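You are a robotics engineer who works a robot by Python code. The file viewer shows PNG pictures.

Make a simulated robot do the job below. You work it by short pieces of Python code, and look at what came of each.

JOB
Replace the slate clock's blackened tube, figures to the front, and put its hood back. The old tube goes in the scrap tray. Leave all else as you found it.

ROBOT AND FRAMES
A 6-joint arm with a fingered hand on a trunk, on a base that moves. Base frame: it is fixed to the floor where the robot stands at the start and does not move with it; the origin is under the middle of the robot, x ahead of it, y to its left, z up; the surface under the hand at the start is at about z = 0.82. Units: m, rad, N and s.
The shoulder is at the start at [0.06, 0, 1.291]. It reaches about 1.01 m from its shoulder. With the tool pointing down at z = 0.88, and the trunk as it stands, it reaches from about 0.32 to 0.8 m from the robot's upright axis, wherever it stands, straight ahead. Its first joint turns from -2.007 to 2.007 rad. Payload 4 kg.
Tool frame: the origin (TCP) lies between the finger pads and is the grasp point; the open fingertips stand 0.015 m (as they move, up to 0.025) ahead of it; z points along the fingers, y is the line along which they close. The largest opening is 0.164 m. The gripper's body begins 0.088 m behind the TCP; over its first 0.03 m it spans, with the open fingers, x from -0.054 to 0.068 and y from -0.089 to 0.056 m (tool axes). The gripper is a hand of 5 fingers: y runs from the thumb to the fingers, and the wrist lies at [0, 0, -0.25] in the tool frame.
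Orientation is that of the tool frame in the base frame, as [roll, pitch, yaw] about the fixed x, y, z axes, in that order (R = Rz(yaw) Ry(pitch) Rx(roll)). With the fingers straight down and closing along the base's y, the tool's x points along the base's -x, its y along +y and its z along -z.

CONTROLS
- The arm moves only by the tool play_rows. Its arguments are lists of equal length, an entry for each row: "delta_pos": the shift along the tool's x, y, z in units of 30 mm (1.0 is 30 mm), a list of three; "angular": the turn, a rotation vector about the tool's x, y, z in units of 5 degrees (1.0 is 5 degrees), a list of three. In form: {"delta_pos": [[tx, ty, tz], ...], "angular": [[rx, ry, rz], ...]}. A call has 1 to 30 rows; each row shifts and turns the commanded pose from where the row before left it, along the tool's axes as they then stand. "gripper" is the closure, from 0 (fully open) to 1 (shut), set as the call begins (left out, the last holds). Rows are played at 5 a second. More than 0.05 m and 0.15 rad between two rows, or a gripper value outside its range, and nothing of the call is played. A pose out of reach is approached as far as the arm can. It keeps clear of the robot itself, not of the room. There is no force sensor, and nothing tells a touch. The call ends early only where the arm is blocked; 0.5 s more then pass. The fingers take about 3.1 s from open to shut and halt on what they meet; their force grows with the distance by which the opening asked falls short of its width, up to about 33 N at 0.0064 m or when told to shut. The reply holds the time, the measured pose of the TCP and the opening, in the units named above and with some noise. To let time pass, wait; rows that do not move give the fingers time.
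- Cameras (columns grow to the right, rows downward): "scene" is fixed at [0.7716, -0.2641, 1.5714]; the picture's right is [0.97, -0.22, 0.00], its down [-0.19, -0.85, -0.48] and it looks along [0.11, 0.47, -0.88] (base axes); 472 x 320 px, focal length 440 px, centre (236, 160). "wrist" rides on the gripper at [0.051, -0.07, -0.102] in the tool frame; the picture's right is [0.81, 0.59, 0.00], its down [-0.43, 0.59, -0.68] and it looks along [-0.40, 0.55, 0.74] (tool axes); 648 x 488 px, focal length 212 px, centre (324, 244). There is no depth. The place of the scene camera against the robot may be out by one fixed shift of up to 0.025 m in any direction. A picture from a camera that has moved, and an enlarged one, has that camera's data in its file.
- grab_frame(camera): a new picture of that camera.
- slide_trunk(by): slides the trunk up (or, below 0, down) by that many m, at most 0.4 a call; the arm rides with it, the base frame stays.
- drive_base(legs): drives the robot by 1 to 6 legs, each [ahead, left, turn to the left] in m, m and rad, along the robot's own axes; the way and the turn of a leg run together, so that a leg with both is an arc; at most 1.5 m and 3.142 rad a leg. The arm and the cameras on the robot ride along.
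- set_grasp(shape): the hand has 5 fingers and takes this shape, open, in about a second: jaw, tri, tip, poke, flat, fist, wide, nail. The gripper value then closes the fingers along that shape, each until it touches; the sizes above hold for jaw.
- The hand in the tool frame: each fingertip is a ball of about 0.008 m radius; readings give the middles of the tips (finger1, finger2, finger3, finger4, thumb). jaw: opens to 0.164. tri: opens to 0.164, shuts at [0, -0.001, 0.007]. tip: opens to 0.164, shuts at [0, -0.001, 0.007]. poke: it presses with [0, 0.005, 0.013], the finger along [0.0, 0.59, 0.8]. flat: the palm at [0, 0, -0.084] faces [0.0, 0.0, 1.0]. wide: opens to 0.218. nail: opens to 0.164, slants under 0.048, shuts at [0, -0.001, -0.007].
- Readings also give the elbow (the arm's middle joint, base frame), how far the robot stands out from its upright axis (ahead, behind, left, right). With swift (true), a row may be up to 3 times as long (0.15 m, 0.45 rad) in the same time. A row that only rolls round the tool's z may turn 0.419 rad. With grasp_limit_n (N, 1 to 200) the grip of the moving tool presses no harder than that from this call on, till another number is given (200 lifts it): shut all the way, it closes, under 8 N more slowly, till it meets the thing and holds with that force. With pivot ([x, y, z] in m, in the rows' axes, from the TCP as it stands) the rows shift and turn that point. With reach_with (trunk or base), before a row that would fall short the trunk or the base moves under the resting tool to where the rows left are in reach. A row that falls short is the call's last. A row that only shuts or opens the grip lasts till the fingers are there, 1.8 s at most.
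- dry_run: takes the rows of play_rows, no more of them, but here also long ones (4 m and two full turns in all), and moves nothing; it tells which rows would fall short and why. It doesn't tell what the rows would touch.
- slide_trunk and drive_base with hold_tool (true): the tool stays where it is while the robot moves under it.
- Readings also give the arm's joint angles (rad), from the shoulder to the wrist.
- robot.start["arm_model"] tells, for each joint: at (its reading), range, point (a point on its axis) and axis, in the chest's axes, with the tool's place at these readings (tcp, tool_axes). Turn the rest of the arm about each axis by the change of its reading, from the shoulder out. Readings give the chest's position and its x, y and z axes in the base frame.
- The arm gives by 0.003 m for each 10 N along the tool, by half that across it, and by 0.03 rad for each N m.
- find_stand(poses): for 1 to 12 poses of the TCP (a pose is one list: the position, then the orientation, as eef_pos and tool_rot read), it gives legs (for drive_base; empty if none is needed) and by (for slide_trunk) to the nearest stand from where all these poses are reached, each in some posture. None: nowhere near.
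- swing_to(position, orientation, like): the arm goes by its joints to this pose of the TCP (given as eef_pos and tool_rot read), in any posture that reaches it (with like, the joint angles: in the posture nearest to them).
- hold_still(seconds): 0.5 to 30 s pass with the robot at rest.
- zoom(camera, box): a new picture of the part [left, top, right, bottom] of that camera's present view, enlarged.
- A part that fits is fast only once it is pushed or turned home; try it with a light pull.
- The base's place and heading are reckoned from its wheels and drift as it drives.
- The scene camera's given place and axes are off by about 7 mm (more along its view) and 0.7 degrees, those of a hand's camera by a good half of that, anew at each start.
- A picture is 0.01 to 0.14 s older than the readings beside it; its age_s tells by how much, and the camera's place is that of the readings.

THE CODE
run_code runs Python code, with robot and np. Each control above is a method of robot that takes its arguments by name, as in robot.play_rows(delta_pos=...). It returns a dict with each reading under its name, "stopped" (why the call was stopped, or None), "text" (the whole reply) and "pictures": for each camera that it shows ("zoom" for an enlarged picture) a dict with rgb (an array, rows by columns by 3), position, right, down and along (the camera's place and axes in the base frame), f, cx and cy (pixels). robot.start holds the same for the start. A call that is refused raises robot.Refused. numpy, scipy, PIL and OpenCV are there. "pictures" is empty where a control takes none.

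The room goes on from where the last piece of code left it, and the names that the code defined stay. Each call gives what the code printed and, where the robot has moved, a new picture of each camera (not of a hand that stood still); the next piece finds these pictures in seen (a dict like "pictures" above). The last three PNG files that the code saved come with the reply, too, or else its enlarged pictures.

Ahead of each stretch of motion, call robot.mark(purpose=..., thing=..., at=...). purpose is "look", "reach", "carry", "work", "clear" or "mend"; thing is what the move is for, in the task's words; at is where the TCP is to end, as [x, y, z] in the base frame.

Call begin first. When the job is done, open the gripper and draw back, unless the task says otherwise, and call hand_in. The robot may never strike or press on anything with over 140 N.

Request:
begin()

```text
The code runs in /workdir/runs/start0.
t: 0.0
eef_pos: [0.3725, -0.3226, 0.9766]
tool_rot: [-3.141, 0.0, -3.141]
finger_gap: 0.1639
shape: jaw
fingertips: [[0.0851, -0.028, 0.0074], [0.0526, 0.0732, 0.007], [-0.0532, 0.0733, 0.0068], [-0.0856, -0.0281, 0.007], [0.0007, -0.0895, 0.007]]
joint angles: [0.799, 0.574, 0.0, 2.079, 0.0, 0.489, -2.37]
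elbow: [0.2174, -0.1614, 1.5666]
trunk travel left (down, up): [-0.819, 0.171]
robot x, y, heading: [0.0035, 0.0013, -0.002]
stands out: [0.47, 0.308, 0.308, 0.421]
chest position: [0.0012, -0.0002, 1.2905]
chest axes: [[1.0, 0.0, -0.0009], [0.0, 1.0, 0.0005], [0.0009, -0.0005, 1.0]]
at 0 s; pictures: scene, wrist
```

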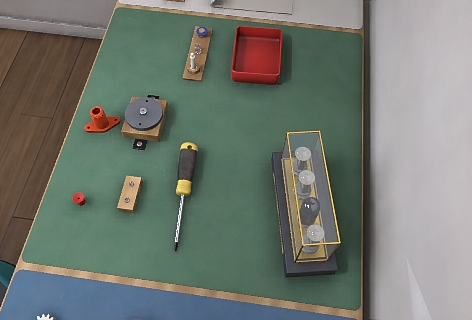

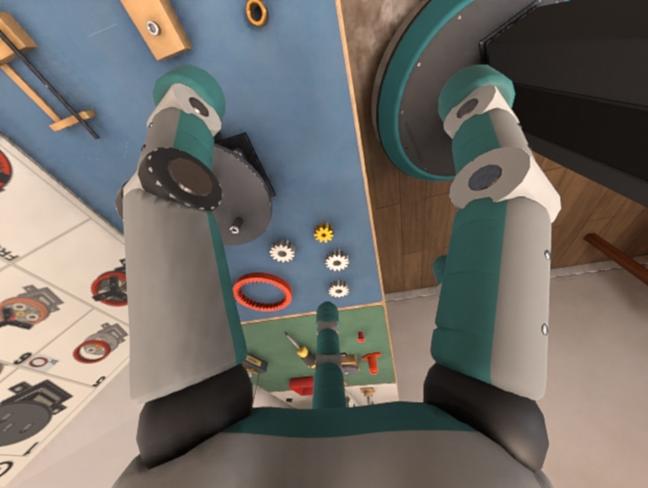

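```python
import json
print({k:v for k,v in robot.start.items() if k not in('pictures',)})
for c,p in robot.start['pictures'].items():
    print(c,{k:v for k,v in p.items() if k!='rgb'})
from PIL import Image
def save(p,name,scale=1):
    im=Image.fromarray(np.asarray(p['rgb']).astype(np.uint8))
    if scale!=1: im=im.resize((int(im.width*scale),int(im.height*scale)),Image.LANCZOS)
    im.save(name)
z1=robot.zoom(camera='scene',box=[250,120,370,290])['pictures']['zoom']
z2=robot.zoom(camera='scene',box=[170,15,290,95])['pictures']['zoom']
z3=robot.zoom(camera='scene',box=[60,80,220,260])['pictures']['zoom']
for i,z in enumerate([z1,z2,z3]):
    print({k:v for k,v in z.items() if k!='rgb'},z['rgb'].shape)
    save(z,f'z{i}.png')
```

```text
{'stopped': None, 'text': 't: 0.0\neef_pos: [0.3725, -0.3226, 0.9766]\ntool_rot: [-3.141, 0.0, -3.141]\nfinger_gap: 0.1639\nshape: jaw\nfingertips: [[0.0851, -0.028, 0.0074], [0.0526, 0.0732, 0.007], [-0.0532, 0.0733, 0.0068], [-0.0856, -0.0281, 0.007], [0.0007, -0.0895, 0.007]]\njoint angles: [0.799, 0.574, 0.0, 2.079, 0.0, 0.489, -2.37]\nelbow: [0.2174, -0.1614, 1.5666]\ntrunk travel left (down, up): [-0.819, 0.171]\nrobot x, y, heading: [0.0035, 0.0013, -0.002]\nstands out: [0.47, 0.308, 0.308, 0.421]\nchest position: [0.0012, -0.0002, 1.2905]\nchest axes: [[1.0, 0.0, -0.0009], [0.0, 1.0, 0.0005], [0.0009, -0.0005, 1.0]]', 't': 0.0, 'eef_pos': [0.3725, -0.3226, 0.9766], 'tool_rot': [-3.141, 0.0, -3.141], 'finger_gap': 0.1639, 'shape': 'jaw', 'fingertips': [[0.0851, -0.028, 0.0074], [0.0526, 0.0732, 0.007], [-0.0532, 0.0733, 0.0068], [-0.0856, -0.0281, 0.007], [0.0007, -0.0895, 0.007]], 'joint angles': [0.799, 0.574, 0.0, 2.079, 0.0, 0.489, -2.37], 'elbow': [0.2174, -0.1614, 1.5666], 'trunk travel left (down, up)': [-0.819, 0.171],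 'robot x, y, heading': [0.0035, 0.0013, -0.002], 'stands out': [0.47, 0.308, 0.308, 0.421], 'chest position': [0.0012, -0.0002, 1.2905], 'chest axes': [[1.0, 0.0, -0.0009], [0.0, 1.0, 0.0005], [0.0009, -0.0005, 1.0]], 'arm_model': {'at': [0.79988, 0.57404, 0.0, 2.07886, -0.00017, 0.48869, -2.37086], 'range': [[-1.95477, 1.95477], [-0.31416, 2.70526], [0.0, 0.0], [0.03491, 2.56563], [-2.86234, 2.86234], [-1.41372, 1.41372], [-3.00197, 3.00197]], 'point': [[0.0589, 0.0006, -0.0996], [0.0588, 0.0006, 0.0004], [0.0987, -0.0406, 0.0893], [0.2148, -0.1601, 0.2757], [0.2811, -0.2284, 0.1799], [0.3713, -0.3211, -0.0627], [0.3714, -0.3212, -0.1327]], 'axis': [[0.0009, -0.0005, -1.0], [0.7173, 0.6967, 0.0003], [0.0, 0.0, 0.0], [0.7173, 0.6967, 0.0003], [0.328, -0.3373, -0.8824], [0.7173, 0.6968, 0.0003], [0.0009, -0.0005, -1.0]], 'slides': [False, False, False, False, False, False, False], 'tcp': [0.3715, -0.3213, -0.3127], 'tool_axes': [[-1.0, -0.0001, -0.0009], [-0.0001, 1.0, -0.0005], [0.0009, -0.0005, -1.0]]}}
scene {'position': array([ 0.7716, -0.2641,  1.5714]), 'right': array([ 0.9749, -0.2227,  0.    ]), 'down': array([-0.1949, -0.8535, -0.4832]), 'along': array([ 0.1076,  0.4711, -0.8755]), 'f': 439.6, 'cx': 236.0, 'cy': 160.0, 'age_s': 0.09}
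wrist {'position': array([ 0.324 , -0.3928,  1.0789]), 'right': array([-0.809 ,  0.5878,  0.0026]), 'down': array([0.4346, 0.5951, 0.676 ]), 'along': array([ 0.3957,  0.548 , -0.7368]), 'f': 211.8, 'cx': 324.0, 'cy': 244.0, 'age_s': 0.081}
{'position': array([ 0.7716, -0.2641,  1.5714]), 'right': array([ 0.9749, -0.2227,  0.    ]), 'down': array([-0.1949, -0.8535, -0.4832]), 'along': array([ 0.1076,  0.4711, -0.8755]), 'f': 827.5, 'cx': 96.7, 'cy': 75.3, 'age_s': 0.09} (320, 472, 3)
{'position': array([ 0.7716, -0.2641,  1.5714]), 'right': array([ 0.9749, -0.2227,  0.    ]), 'down': array([-0.1949, -0.8535, -0.4832]), 'along': array([ 0.1076,  0.4711, -0.8755]), 'f': 1729.1, 'cx': 259.6, 'cy': 573.0, 'age_s': 0.09} (320, 472, 3)
{'position': array([ 0.7716, -0.2641,  1.5714]), 'right': array([ 0.9749, -0.2227,  0.    ]), 'down': array([-0.1949, -0.8535, -0.4832]), 'along': array([ 0.1076,  0.4711, -0.8755]), 'f': 781.5, 'cx': 406.7, 'cy': 142.2, 'age_s': 0.09} (320, 472, 3)
at 0 s; pictures: z0.png, z1.png, z2.png
```

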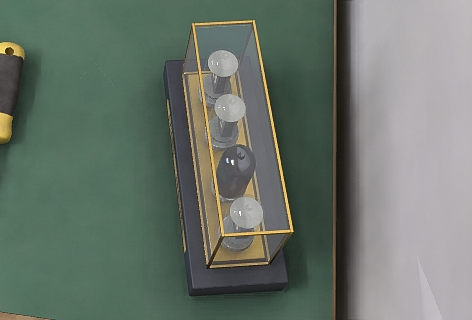

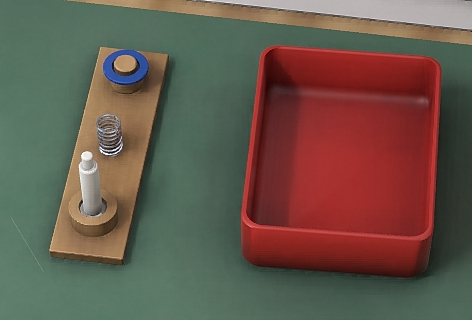

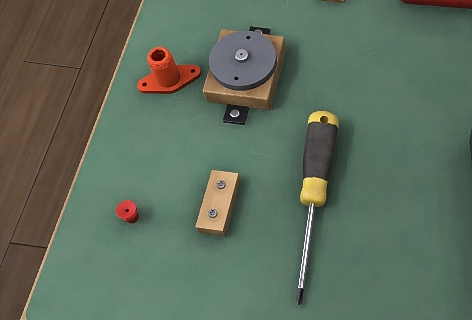

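```python
def ray(p,u,v):
    d=np.array(p['along'])+np.array(p['right'])*(u-p['cx'])/p['f']+np.array(p['down'])*(v-p['cy'])/p['f']
    return np.array(p['position']),d/np.linalg.norm(d)
def onz(p,u,v,z):
    o,d=ray(p,u,v); return o+d*(z-o[2])/d[2]
def proj(p,X):
    r=np.array(X)-np.array(p['position'])
    a=r@np.array(p['along'])
    return np.array([p['cx']+p['f']*(r@np.array(p['right']))/a,p['cy']+p['f']*(r@np.array(p['down']))/a])
S=robot.start['pictures']['scene']; W=robot.start['pictures']['wrist']
for uv in [(0,0),(472,0),(0,320),(472,320),(310,275),(257,55),(197,52),(362,310),(20,265),(117,7),(362,32)]:
    print(uv,onz(S,*uv,0.82).round(3))
a=robot.zoom(camera='scene',box=[100,0,380,60])['pictures']['zoom']
b=robot.zoom(camera='scene',box=[0,240,380,320])['pictures']['zoom']
save(a,'a.png',2);save(b,'b.png',2)
c=robot.zoom(camera='wrist',box=[230,290,420,430])['pictures']['zoom'];save(c,'c.png',1.5)
```

```text
(0, 0) [0.401 0.704 0.82 ]
(472, 0) [1.525 0.447 0.82 ]
(0, 320) [ 0.424 -0.064  0.82 ]
(472, 320) [ 1.172 -0.235  0.82 ]
(310, 275) [ 0.937 -0.106  0.82 ]
(257, 55) [0.97  0.393 0.82 ]
(197, 52) [0.84  0.431 0.82 ]
(362, 310) [ 1.003 -0.18   0.82 ]
(20, 265) [0.455 0.022 0.82 ]
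(117, 7) [0.678 0.616 0.82 ]
(362, 32) [1.225 0.406 0.82 ]
at 0 s; pictures: a.png, b.png, c.png
```

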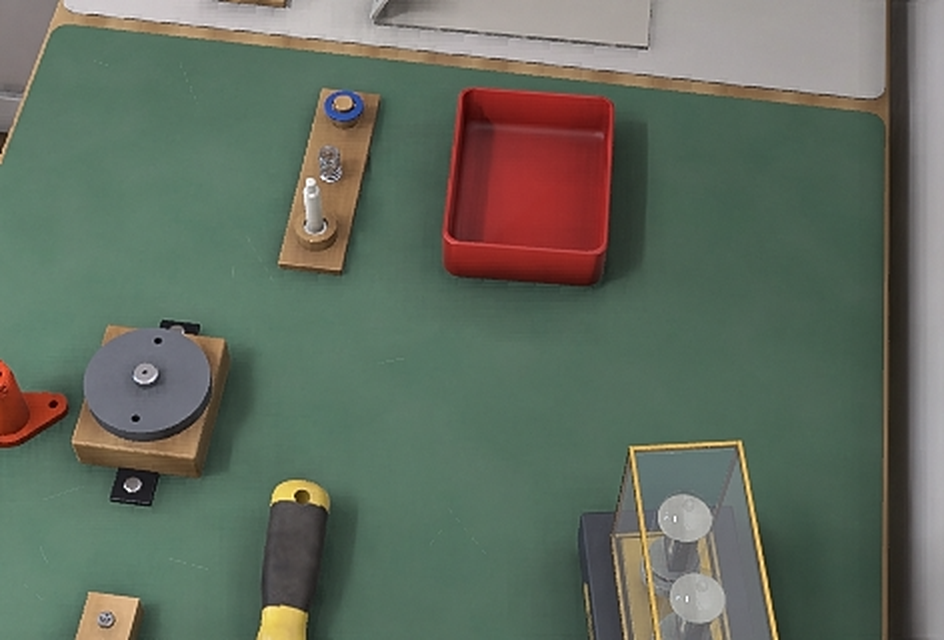

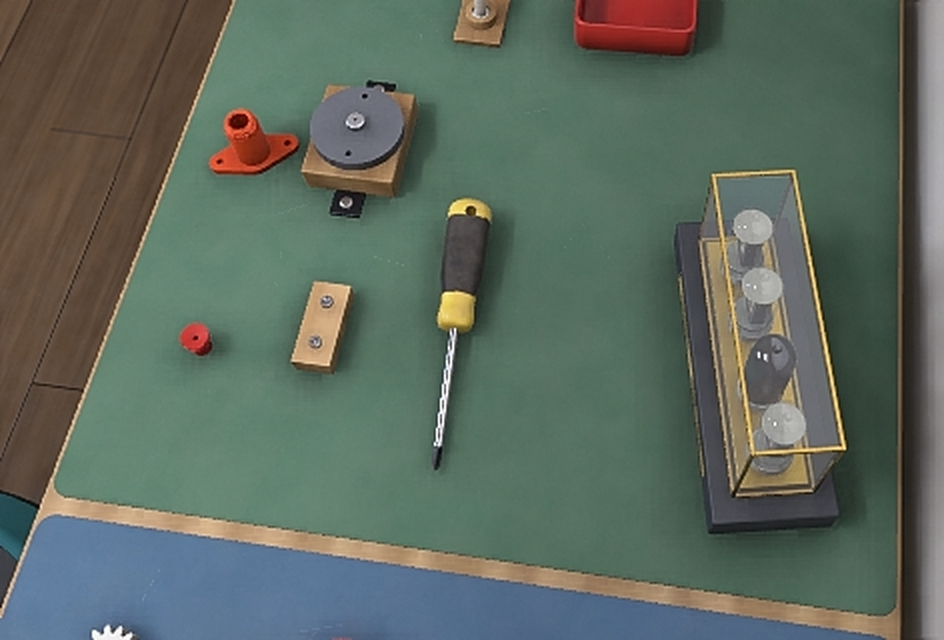

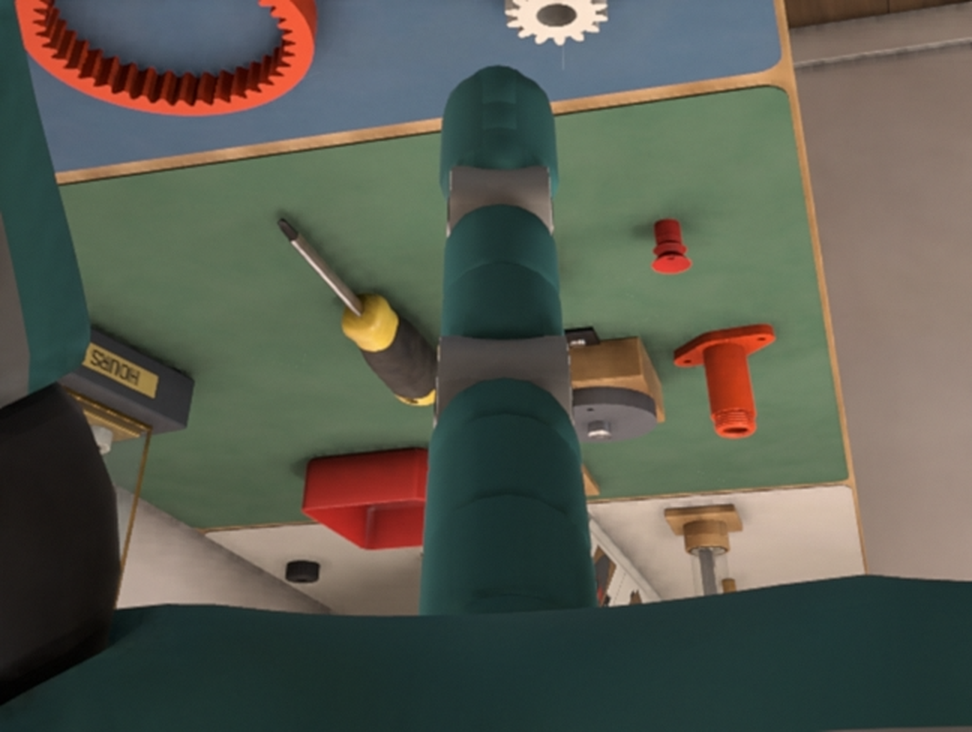

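```python
c=robot.zoom(camera='wrist',box=[335,375,405,425])['pictures']['zoom'];save(c,'c.png',1.5)
d=robot.zoom(camera='wrist',box=[225,340,335,420])['pictures']['zoom'];save(d,'d.png',1.5)
e=robot.zoom(camera='wrist',box=[0,130,240,480])['pictures']['zoom'];save(e,'e.png',1.5)
```

```text
at 0 s; pictures: c.png, d.png, e.png
```

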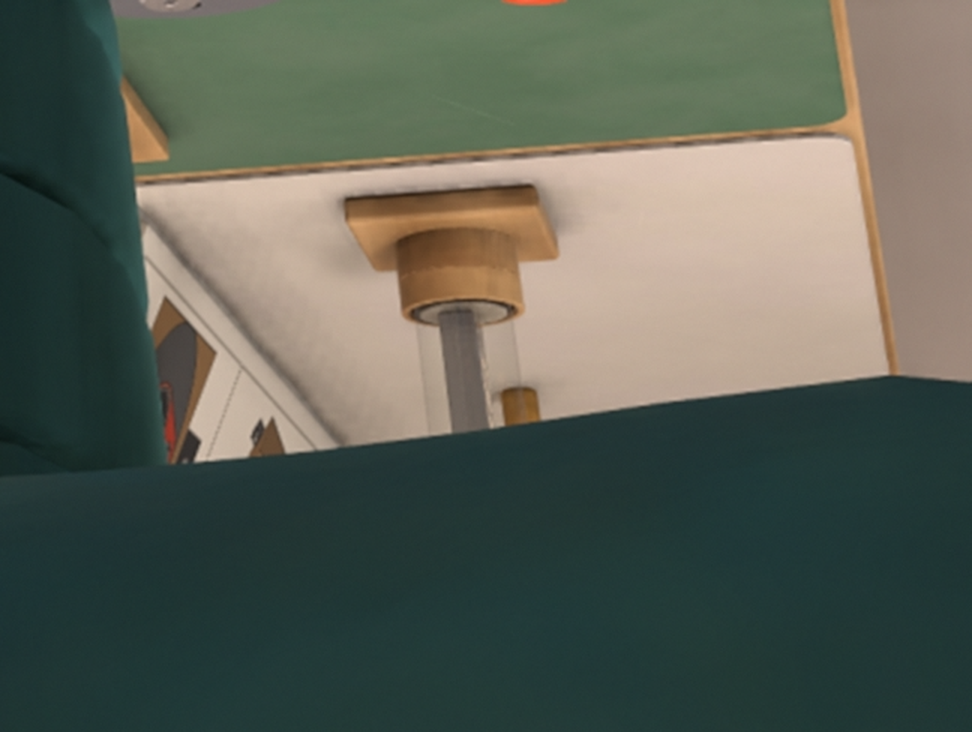

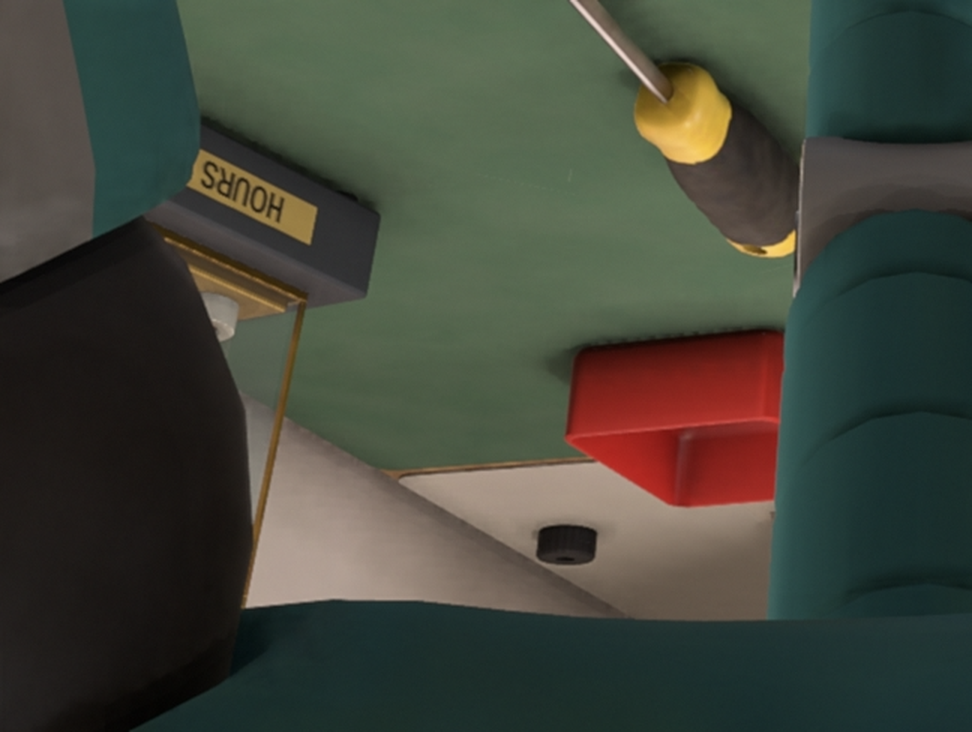

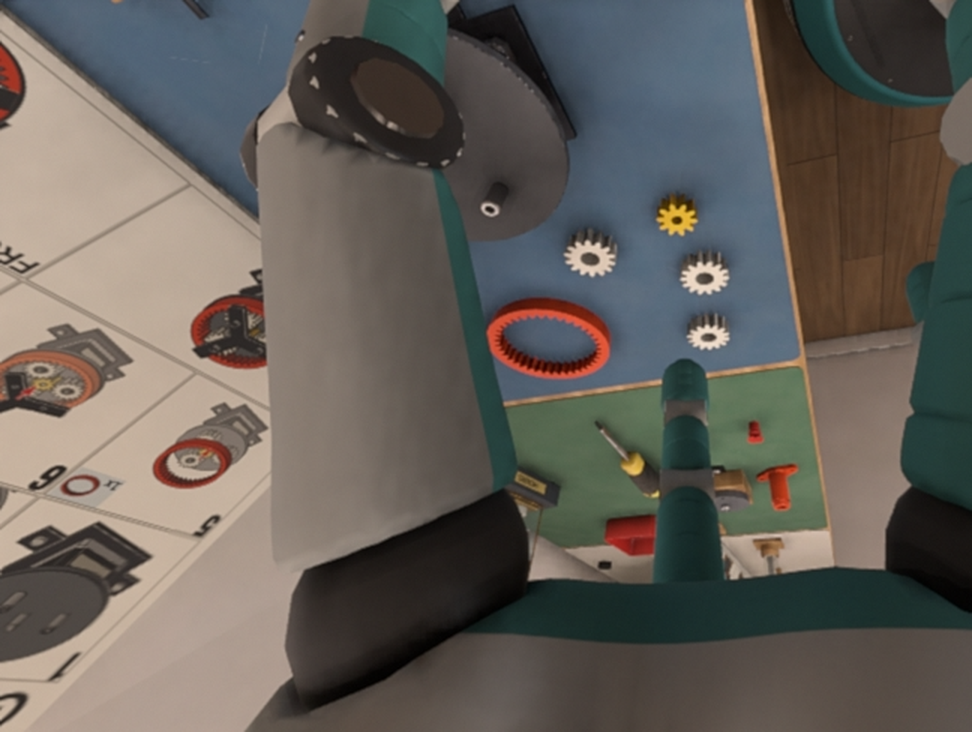

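```python
zA=robot.zoom(camera='scene',box=[265,125,345,179])['pictures']['zoom'];save(zA,'c.png',2)
zB=robot.zoom(camera='scene',box=[270,175,350,229])['pictures']['zoom'];save(zB,'d.png',2)
zC=robot.zoom(camera='scene',box=[272,224,352,278])['pictures']['zoom'];save(zC,'e.png',2)
for z in (zA,zB,zC): print(z['f'],z['cx'],z['cy'])
```

```text
2593.6 -171.1 207.2
2593.6 -200.6 -87.8
2593.6 -212.4 -376.9
at 0 s; pictures: c.png, d.png, e.png
```

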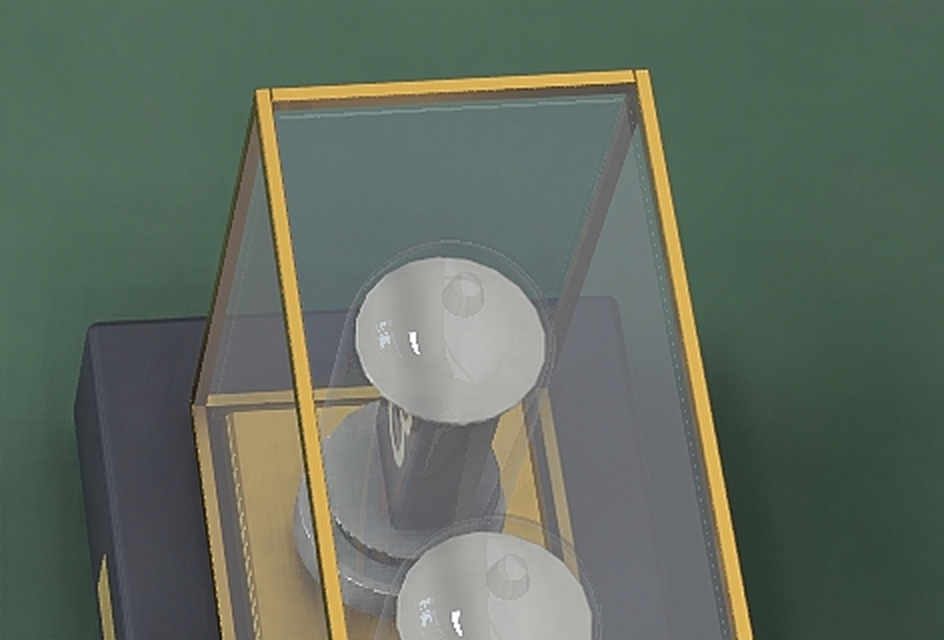

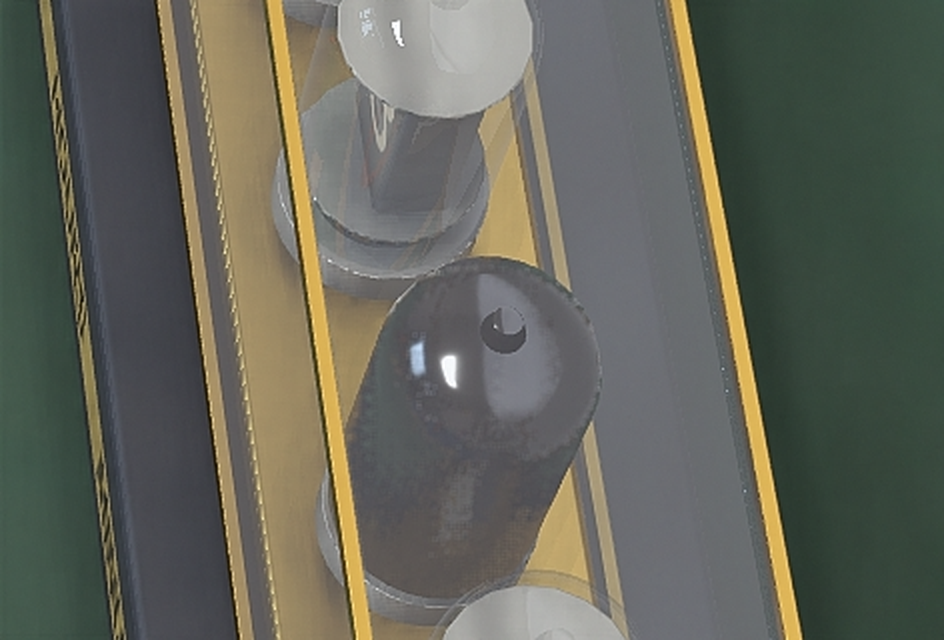

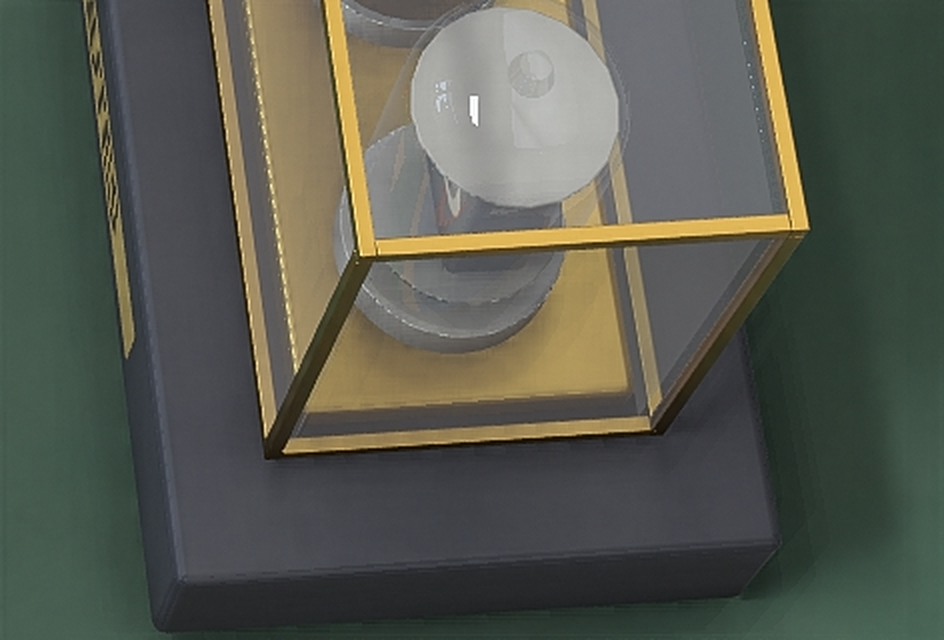

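```python
from scipy.optimize import least_squares
from scipy.spatial.transform import Rotation as Rot
def cl(p,a,b,z):  # a: depth (towards back), b: along to the left
    cx,cy,th=p[:3]
    return np.array([cx+a*np.cos(th)-b*np.sin(th),cy+a*np.sin(th)+b*np.cos(th),z])
def res(p):
    cx,cy,th,w,l,z0,z1,bw0,bw1,bl,zb=p
    o=[(zA,(256,89),cl(p,-w/2,l/2,z1)),(zA,(649,70),cl(p,w/2,l/2,z1)),
       (zC,(356,258),cl(p,-w/2,-l/2,z1)),(zC,(810,231),cl(p,w/2,-l/2,z1)),
       (zC,(265,459),cl(p,-w/2,-l/2,z0)),(zC,(665,434),cl(p,w/2,-l/2,z0)),
       (zA,(191,405),cl(p,-w/2,l/2,z0)),
       (zC,(178,579),cl(p,-bw0,-bl/2,z0)),(zC,(782,543),cl(p,bw1,-bl/2,z0)),
       (zA,(88,323),cl(p,-bw0,bl/2,z0)),(zA,(617,295),cl(p,bw1,bl/2,z0)),
       (zC,(153,633),cl(p,-bw0,-bl/2,zb)),(zC,(744,598),cl(p,bw1,-bl/2,zb))]
    r=[proj(c,X)*2-np.array(uv) for c,uv,X in o]
    return np.r_[np.concatenate(r),(zb-0.824)*1e4]
f=least_squares(res,[0.95,0,-0.1,0.06,0.2,0.85,0.95,0.04,0.04,0.25,0.824]);print(f.x.round(4),np.abs(f.fun).max())
P0=f.x
for nm,c,uv in [('t1',zA,(463,293)),('t2',zA,(507,575)),('t3',zB,(503,330)),('t4',zC,(531,73))]:
    o,d=ray(c,uv[0]/2,uv[1]/2)
    n=np.array([np.cos(P0[2]),np.sin(P0[2]),0]); t=((np.r_[P0[:2],0]-o)@n)/(d@n); X=o+t*d
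    print(nm,X.round(4),(X[:2]-P0[:2])@np.array([-n[1],n[0]]))
c=robot.zoom(camera='wrist',box=[335,375,405,425])['pictures']['zoom']
print('stand corners',onz(c,346/1.5,198/1.5,0.82),onz(c,537/1.5,184/1.5,0.82))
print('scene stand',onz(a,222/2,4/2,0.82),onz(a,286/2,7/2,0.82))
for nm,uv,z in [('tray',(444,243),0.865),('tray',(606,253),0.865),('tray',(614,98),0.865),('tray',(459,87),0.865),('trayb',(447,274),0.82),('trayb',(602,286),0.82),('sd handle',(303,482),0.835),('card',(372,22),0.82),('card',(649,47),0.82)]:
    print(nm,onz(a,uv[0]/2,uv[1]/2,z).round(3))
print('sd tip',onz(S,176,250,0.822))
print('table edge wrist',[onz(W,*uv,0.82).round(3) for uv in [(340,0),(362,150),(384,300),(396,385)]])
save(robot.zoom(camera='wrist',box=[330,0,648,330])['pictures']['zoom'],'c.png',1.5)
```

```text
[ 0.9551  0.0036 -0.163   0.0568  0.1966  0.8532  0.9456  0.0433  0.0417
  0.2282  0.824 ] 4.996131575173422
t1 [0.9666 0.0738 0.9317] 0.07113595563622231
t2 [0.9593 0.0293 0.9313] 0.0260461153495196
t3 [ 0.9509 -0.022   0.9317] -0.026001966698545653
t4 [ 0.9435 -0.0668  0.9322] -0.0713470438907299
stand corners [0.84139348 0.59003463 0.82      ] [0.78530121 0.61199608 0.82      ]
scene stand [0.79557983 0.60957359 0.82      ] [0.84019324 0.59621123 0.82      ]
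tray [0.896 0.32  0.865]
tray [0.99  0.29  0.865]
tray [1.03  0.414 0.865]
tray [0.934 0.446 0.865]
trayb [0.9   0.332 0.82 ]
trayb [0.995 0.3   0.82 ]
sd handle [0.783 0.189 0.835]
card [0.898 0.567 0.82 ]
card [1.084 0.499 0.82 ]
sd tip [ 0.7213306  -0.01280136  0.822     ]
table edge wrist [array([ 0.296, -0.409,  0.82 ]), array([ 0.338, -0.296,  0.82 ]), array([0.455, 0.012, 0.82 ]), array([0.695, 0.643, 0.82 ])]
at 0 s; pictures: c.png
```

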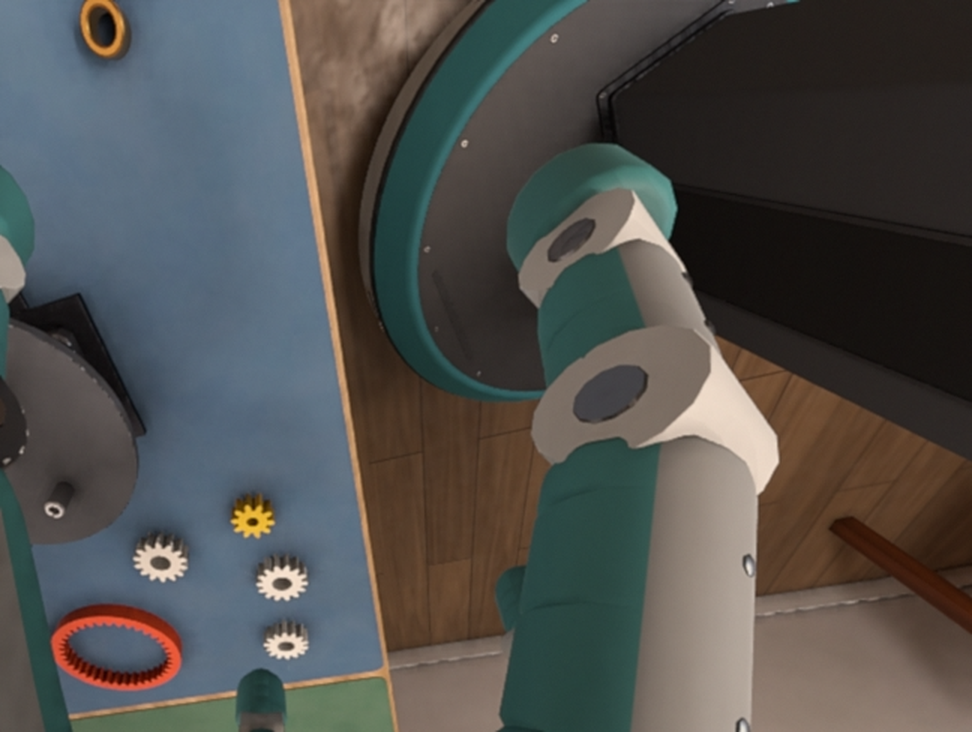

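```python
U=np.array([np.cos(-0.36),np.sin(-0.36),0]);V=np.array([-U[1],U[0],0])
def uv(X): return np.array([X@U,X@V,X[2]]).round(3)
print('card',[uv(onz(W,*q,0.82)) for q in [(0,137),(122,243)]])
print('disc',[uv(onz(W,*q,0.85)) for q in [(235,228),(270,200)]])
# base disc & column
for z in (0.2,0.25,0.3,0.35):
    print(z,[round(float(np.hypot(*onz(W,*q,z)[:2])),3) for q in [(372,100),(385,150),(430,178),(400,40)]], [onz(W,*q,z)[:2].round(3) for q in [(481,42),(540,5),(486,65)]])
def Rdown(th):  # tool down, thumb->fingers line along heading th
    y=np.array([np.cos(th),np.sin(th),0]);z=np.array([0,0,-1.]);return np.c_[np.cross(y,z),y,z]
def rpy(R): return Rot.from_matrix(R).as_euler('xyz')
def pose(r): return np.array(r['eef_pos']),Rot.from_euler('xyz',r['tool_rot']).as_matrix()
class C: pass
C.p,C.R=pose(robot.start); C.R=Rdown(np.pi/2); C.last=robot.start
def fillet(pts,rad):
    pts=[np.array(p,float) for p in pts]; out=[pts[0]]
    for i in range(1,len(pts)-1):
        a,b,c=pts[i-1],pts[i],pts[i+1]
        r=rad[i-1] if np.ndim(rad) else rad
        la,lc=np.linalg.norm(a-b),np.linalg.norm(c-b)
        ra=min(r,la*(1 if i==1 else .5)); rc=min(r,lc*(1 if i==len(pts)-2 else .5))
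        s=b+(a-b)/la*ra; e=b+(c-b)/lc*rc
        for t in np.linspace(0,1,20): out.append((1-t)**2*s+2*t*(1-t)*b+t*t*e)
    out.append(pts[-1]); return np.array(out)
def plan(pts,R1=None,step=0.035,rad=0.04,rot=(0,1),n=None,ease=True,astep=0.13):
    R1=C.R if R1 is None else R1
    P=fillet([C.p]+list(pts),rad); s=np.r_[0,np.cumsum(np.linalg.norm(np.diff(P,axis=0),axis=1))]
    w=Rot.from_matrix(C.R.T@R1).as_rotvec()
    N=n or max(1,int(np.ceil(s[-1]/step)))
    while True:
        v=np.minimum(1,np.minimum(np.arange(N)+1,N-np.arange(N))/2.5) if ease else np.ones(N)
        t=np.r_[0,np.cumsum(v)]/v.sum()
        g=np.clip((t-rot[0])/(rot[1]-rot[0]),0,1)
        if n or (np.diff(t).max()*s[-1]<=step and np.diff(g).max()*np.linalg.norm(w)<=astep): break
        N+=1
    ps=np.array([np.interp(t*s[-1],s+np.arange(len(s))*1e-12,P[:,k]) for k in range(3)]).T if s[-1]>1e-9 else np.tile(C.p,(N+1,1))
    Rs=[C.R@Rot.from_rotvec(w*x).as_matrix() for x in g]
    dp=[(Rs[i].T@(ps[i+1]-ps[i])/0.03).tolist() for i in range(N)]
    an=[(Rot.from_matrix(Rs[i].T@Rs[i+1]).as_rotvec()/np.radians(5)).tolist() for i in range(N)]
    return dp,an,ps[-1],Rs[-1]
def show(r):
    p,R=pose(r); C.last=r
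    print('t',r['t'],'stopped',r['stopped'],'pos',p,'cmd',C.p.round(4),'rot err',Rot.from_matrix(R@C.R.T).as_rotvec().round(4),'gap',r['finger_gap'])
    print(' tips',r['fingertips'],'q',r['joint angles'],'base',r['robot x, y, heading'],'chest',r['chest position'])
def go(pts,R1=None,gripper=None,limit=None,dry=False,**k):
    dp,an,p,R=plan(pts,R1,**k)
    if dry:
        print(len(dp),robot.dry_run(delta_pos=dp,angular=an)['text']);return
    kw={}
    if gripper is not None: kw['gripper']=gripper
    if limit is not None: kw['grasp_limit_n']=limit
    r=robot.play_rows(delta_pos=dp,angular=an,**kw)
    C.p,C.R=p,R; show(r); return r
th=P0[2]
go([[0.40,-0.02,1.08]],Rdown(th),dry=True,step=0.045)
print(robot.find_stand(poses=[[0.951,-0.022,0.9,*rpy(Rdown(th))],[0.955,0,1.05,*rpy(Rdown(th))],[0.825,0.63,0.9,*rpy(Rdown(0))],[0.963,0.368,0.9,*rpy(Rdown(0))]]))
```

```text
card [array([ 0.813, -0.28 ,  0.82 ]), array([ 0.824, -0.115,  0.82 ])]
disc [array([ 0.606, -0.112,  0.85 ]), array([ 0.541, -0.139,  0.85 ])]
0.2 [0.324, 0.299, 0.288, 0.302] [array([-0.07 , -0.128]), array([-0.216, -0.113]), array([-0.073, -0.06 ])]
0.25 [0.334, 0.301, 0.269, 0.313] [array([-0.048, -0.143]), array([-0.185, -0.129]), array([-0.051, -0.079])]
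0.3 [0.344, 0.306, 0.253, 0.324] [array([-0.025, -0.158]), array([-0.155, -0.145]), array([-0.028, -0.098])]
0.35 [0.354, 0.312, 0.241, 0.335] [array([-0.003, -0.173]), array([-0.124, -0.161]), array([-0.005, -0.117])]
15 every row is in reach
fingertips at the last pose, as now bent (base frame): [[0.386, 0.069, 1.074], [0.48, 0.021, 1.074], [0.463, -0.083, 1.074], [0.358, -0.098, 1.074], [0.311, -0.005, 1.074]]
{'stopped': None, 'text': 'legs: [[0.375, 0.3, 0.0]]\nby: -0.1', 'legs': [[0.375, 0.3, 0.0]], 'by': -0.1, 'pictures': {}}
at 0 s; pictures: scene, wrist
```

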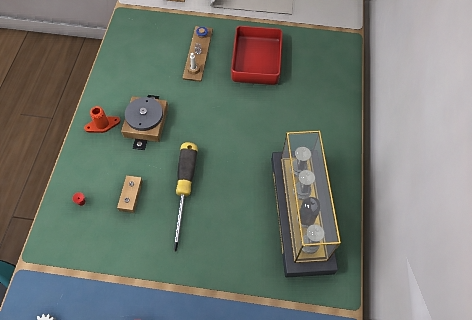

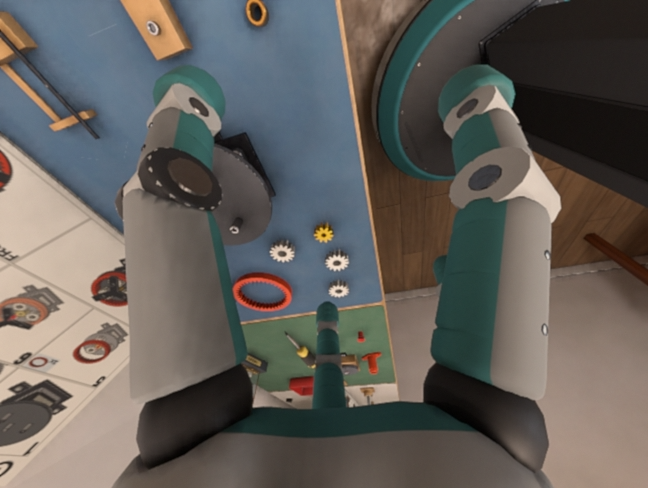

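```python
robot.mark(purpose='reach',thing='hood of the slate clock',at=[0.39,0.02,1.08])
r=go([[0.39,0.02,1.08]],Rdown(th),step=0.045)
r=robot.set_grasp(shape='tri');show(r)
```

```text
t 4.1 stopped None pos [0.3914 0.0219 1.08  ] cmd [0.39 0.02 1.08] rot err [ 0.0025 -0.003   0.0032] gap 0.1639
 tips [[0.0851, -0.028, 0.0074], [0.0526, 0.0732, 0.007], [-0.0532, 0.0733, 0.0068], [-0.0856, -0.0281, 0.007], [0.0007, -0.0895, 0.007]] q [-0.061, 0.079, 0.0, 2.452, 0.005, 0.609, 0.218] base [0.0035, 0.0013, -0.002] chest [0.0012, 0.0019, 1.2928]
t 5.0 stopped None pos [0.3914 0.0219 1.0799] cmd [0.39 0.02 1.08] rot err [ 0.0027 -0.0021  0.0032] gap 0.1639
 tips [[0.1093, -0.0359, -0.007], [0.0526, 0.0732, 0.007], [-0.0532, 0.0733, 0.0068], [-0.1087, -0.0361, -0.0066], [0.0007, -0.0895, 0.007]] q [-0.061, 0.079, 0.0, 2.452, 0.003, 0.609, 0.22] base [0.0035, 0.0013, -0.002] chest [0.0012, 0.0019, 1.2928]
at 5 s; pictures: scene, wrist
```

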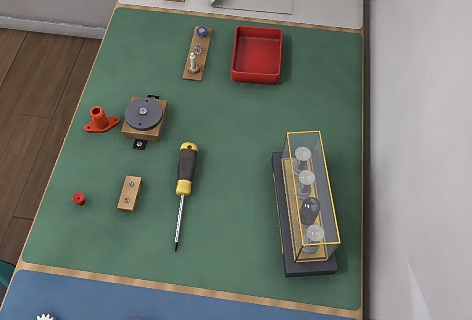

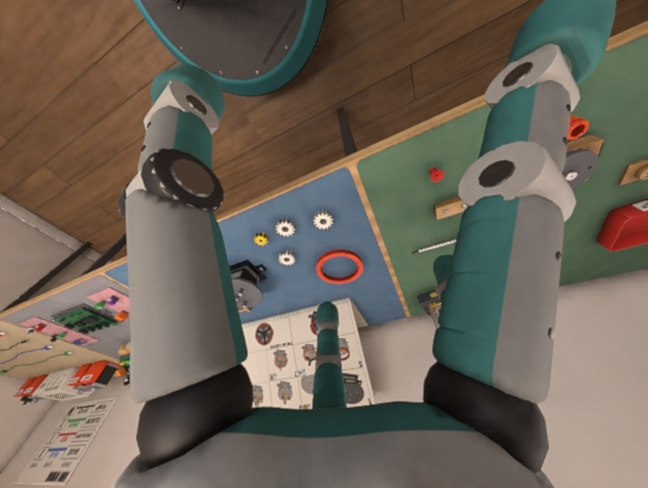

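```python
W1=seen['wrist']
print({k:v for k,v in W1.items() if k!='rgb'})
z=robot.zoom(camera='wrist',box=[300,70,420,170])['pictures']['zoom'];save(z,'a.png',1.5);zl=z
z=robot.zoom(camera='wrist',box=[380,0,648,200])['pictures']['zoom'];save(z,'b.png',1.5)
z=robot.zoom(camera='wrist',box=[0,190,200,488])['pictures']['zoom'];save(z,'c.png',1.5)
print(uv(onz(W1,341,109,0)),uv(onz(W1,88,243,0)),uv(onz(W1,352,160,0.82)),uv(onz(W1,103,270,0.82)))
```

```text
{'position': array([0.3312, 0.0828, 1.1822]), 'right': array([0.7095, 0.7047, 0.0015]), 'down': array([ 0.5179, -0.5229,  0.6771]), 'along': array([ 0.4779, -0.4796, -0.7359]), 'f': 211.8, 'cx': 324.0, 'cy': 244.0, 'age_s': 0.076}
[0.507 0.182 0.   ] [ 0.52  -1.868  0.   ] [0.427 0.18  0.82 ] [ 0.427 -0.507  0.82 ]
at 5 s; pictures: a.png, b.png, c.png
```

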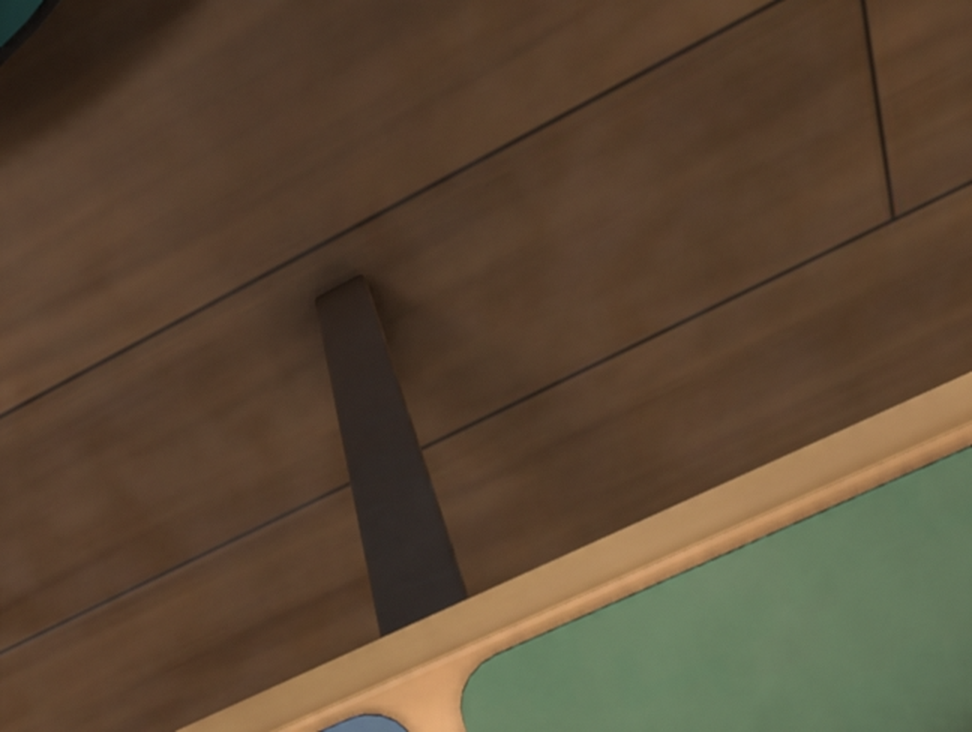

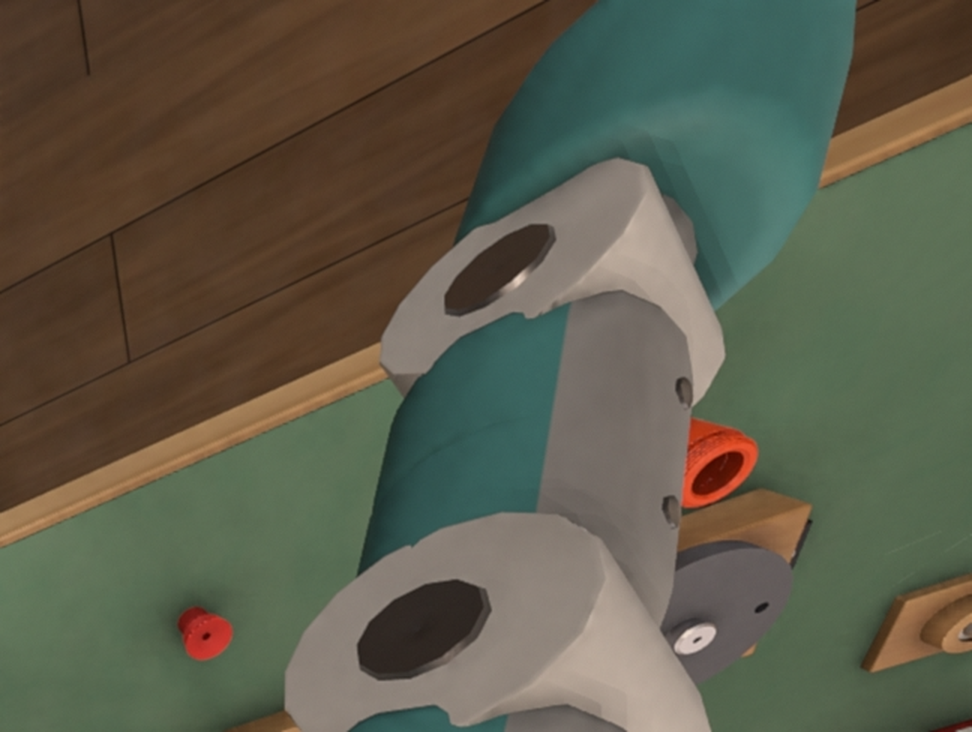

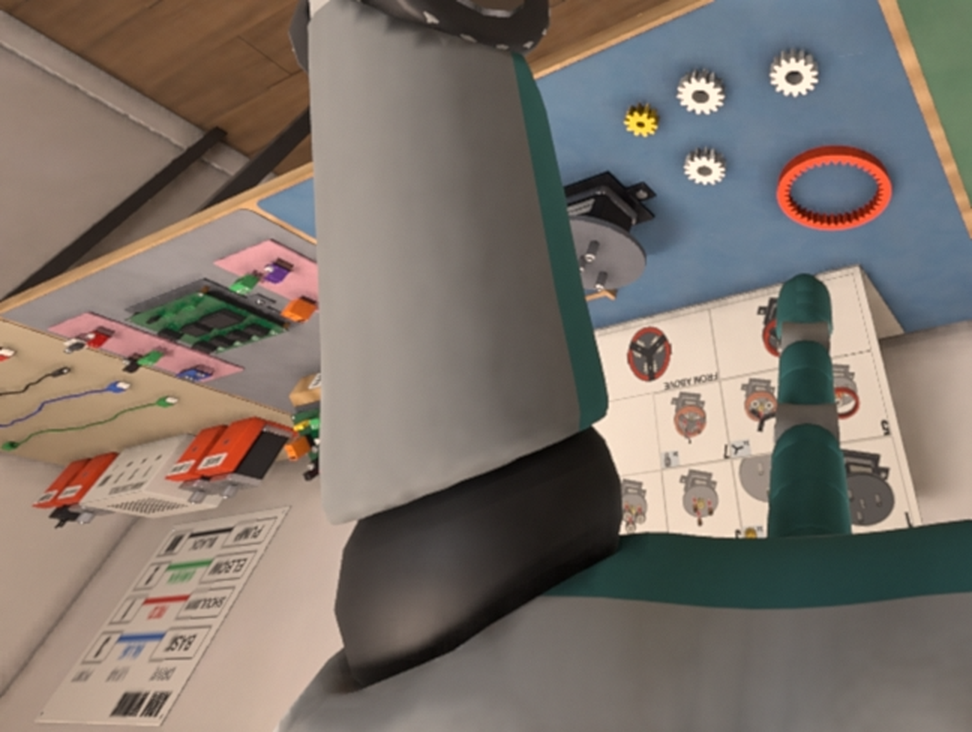

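```python
robot.mark(purpose='reach',thing='hood of the slate clock',at=[0.735,0.37,1.08])
r=robot.drive_base(legs=[[0.342,0.35,0.0]])
C.p,C.R=pose(r);show(r);print(r['text'])
```

```text
t 8.2 stopped None pos [0.7396 0.374  1.0809] cmd [0.7396 0.374  1.0809] rot err [0. 0. 0.] gap 0.1638
 tips [[0.1135, -0.0372, -0.0104], [0.0526, 0.0732, 0.007], [-0.0532, 0.0733, 0.0068], [-0.1128, -0.0372, -0.0107], [0.0007, -0.0895, 0.007]] q [-0.063, 0.079, 0.0, 2.452, 0.003, 0.609, 0.22] base [0.3446, 0.3532, -0.007] chest [0.3482, 0.3556, 1.2912]
t: 8.2
eef_pos: [0.7396, 0.374, 1.0809]
tool_rot: [-3.141, -0.002, 1.402]
finger_gap: 0.1638
shape: tri
fingertips: [[0.1135, -0.0372, -0.0104], [0.0526, 0.0732, 0.007], [-0.0532, 0.0733, 0.0068], [-0.1128, -0.0372, -0.0107], [0.0007, -0.0895, 0.007]]
joint angles: [-0.063, 0.079, 0.0, 2.452, 0.003, 0.609, 0.22]
elbow: [0.4739, 0.3573, 1.6409]
trunk travel left (down, up): [-0.819, 0.171]
robot x, y, heading: [0.3446, 0.3532, -0.007]
stands out: [0.483, 0.344, 0.313, 0.312]
chest position: [0.3482, 0.3556, 1.2912]
chest axes: [[1.0, -0.0082, -0.0009], [0.0082, 1.0, -0.001], [0.0009, 0.001, 1.0]]
at 8 s; pictures: scene, wrist
```

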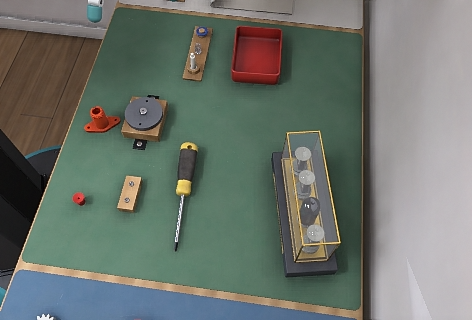

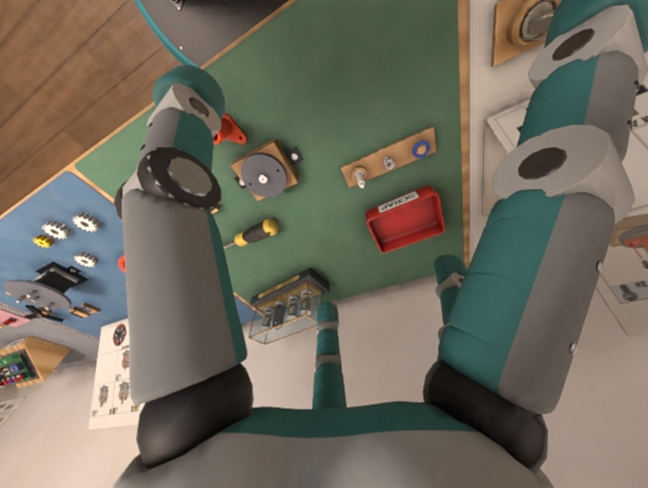

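```python
W2=seen['wrist']
def Z(cam,box,name,scale=1.5):
    z=robot.zoom(camera=cam,box=[float(b) for b in box])['pictures']['zoom'];save(z,name,scale);z['s']=scale;return z
w2c=Z('wrist',[232,262,348,349],'a.png')
w2t=Z('wrist',[335,125,495,260],'b.png')
w2s=Z('wrist',[480,0,588,81],'c.png')
print({k:v for k,v in w2c.items() if k!='rgb'})
```

```text
{'position': array([0.6791, 0.4358, 1.1812]), 'right': array([0.7149, 0.6993, 0.0021]), 'down': array([ 0.5135, -0.527 ,  0.6771]), 'along': array([ 0.4746, -0.483 , -0.7359]), 'f': 1183.2, 'cx': 513.9, 'cy': -99.6, 'age_s': 0.08, 's': 1.5}
at 8 s; pictures: a.png, b.png, c.png
```

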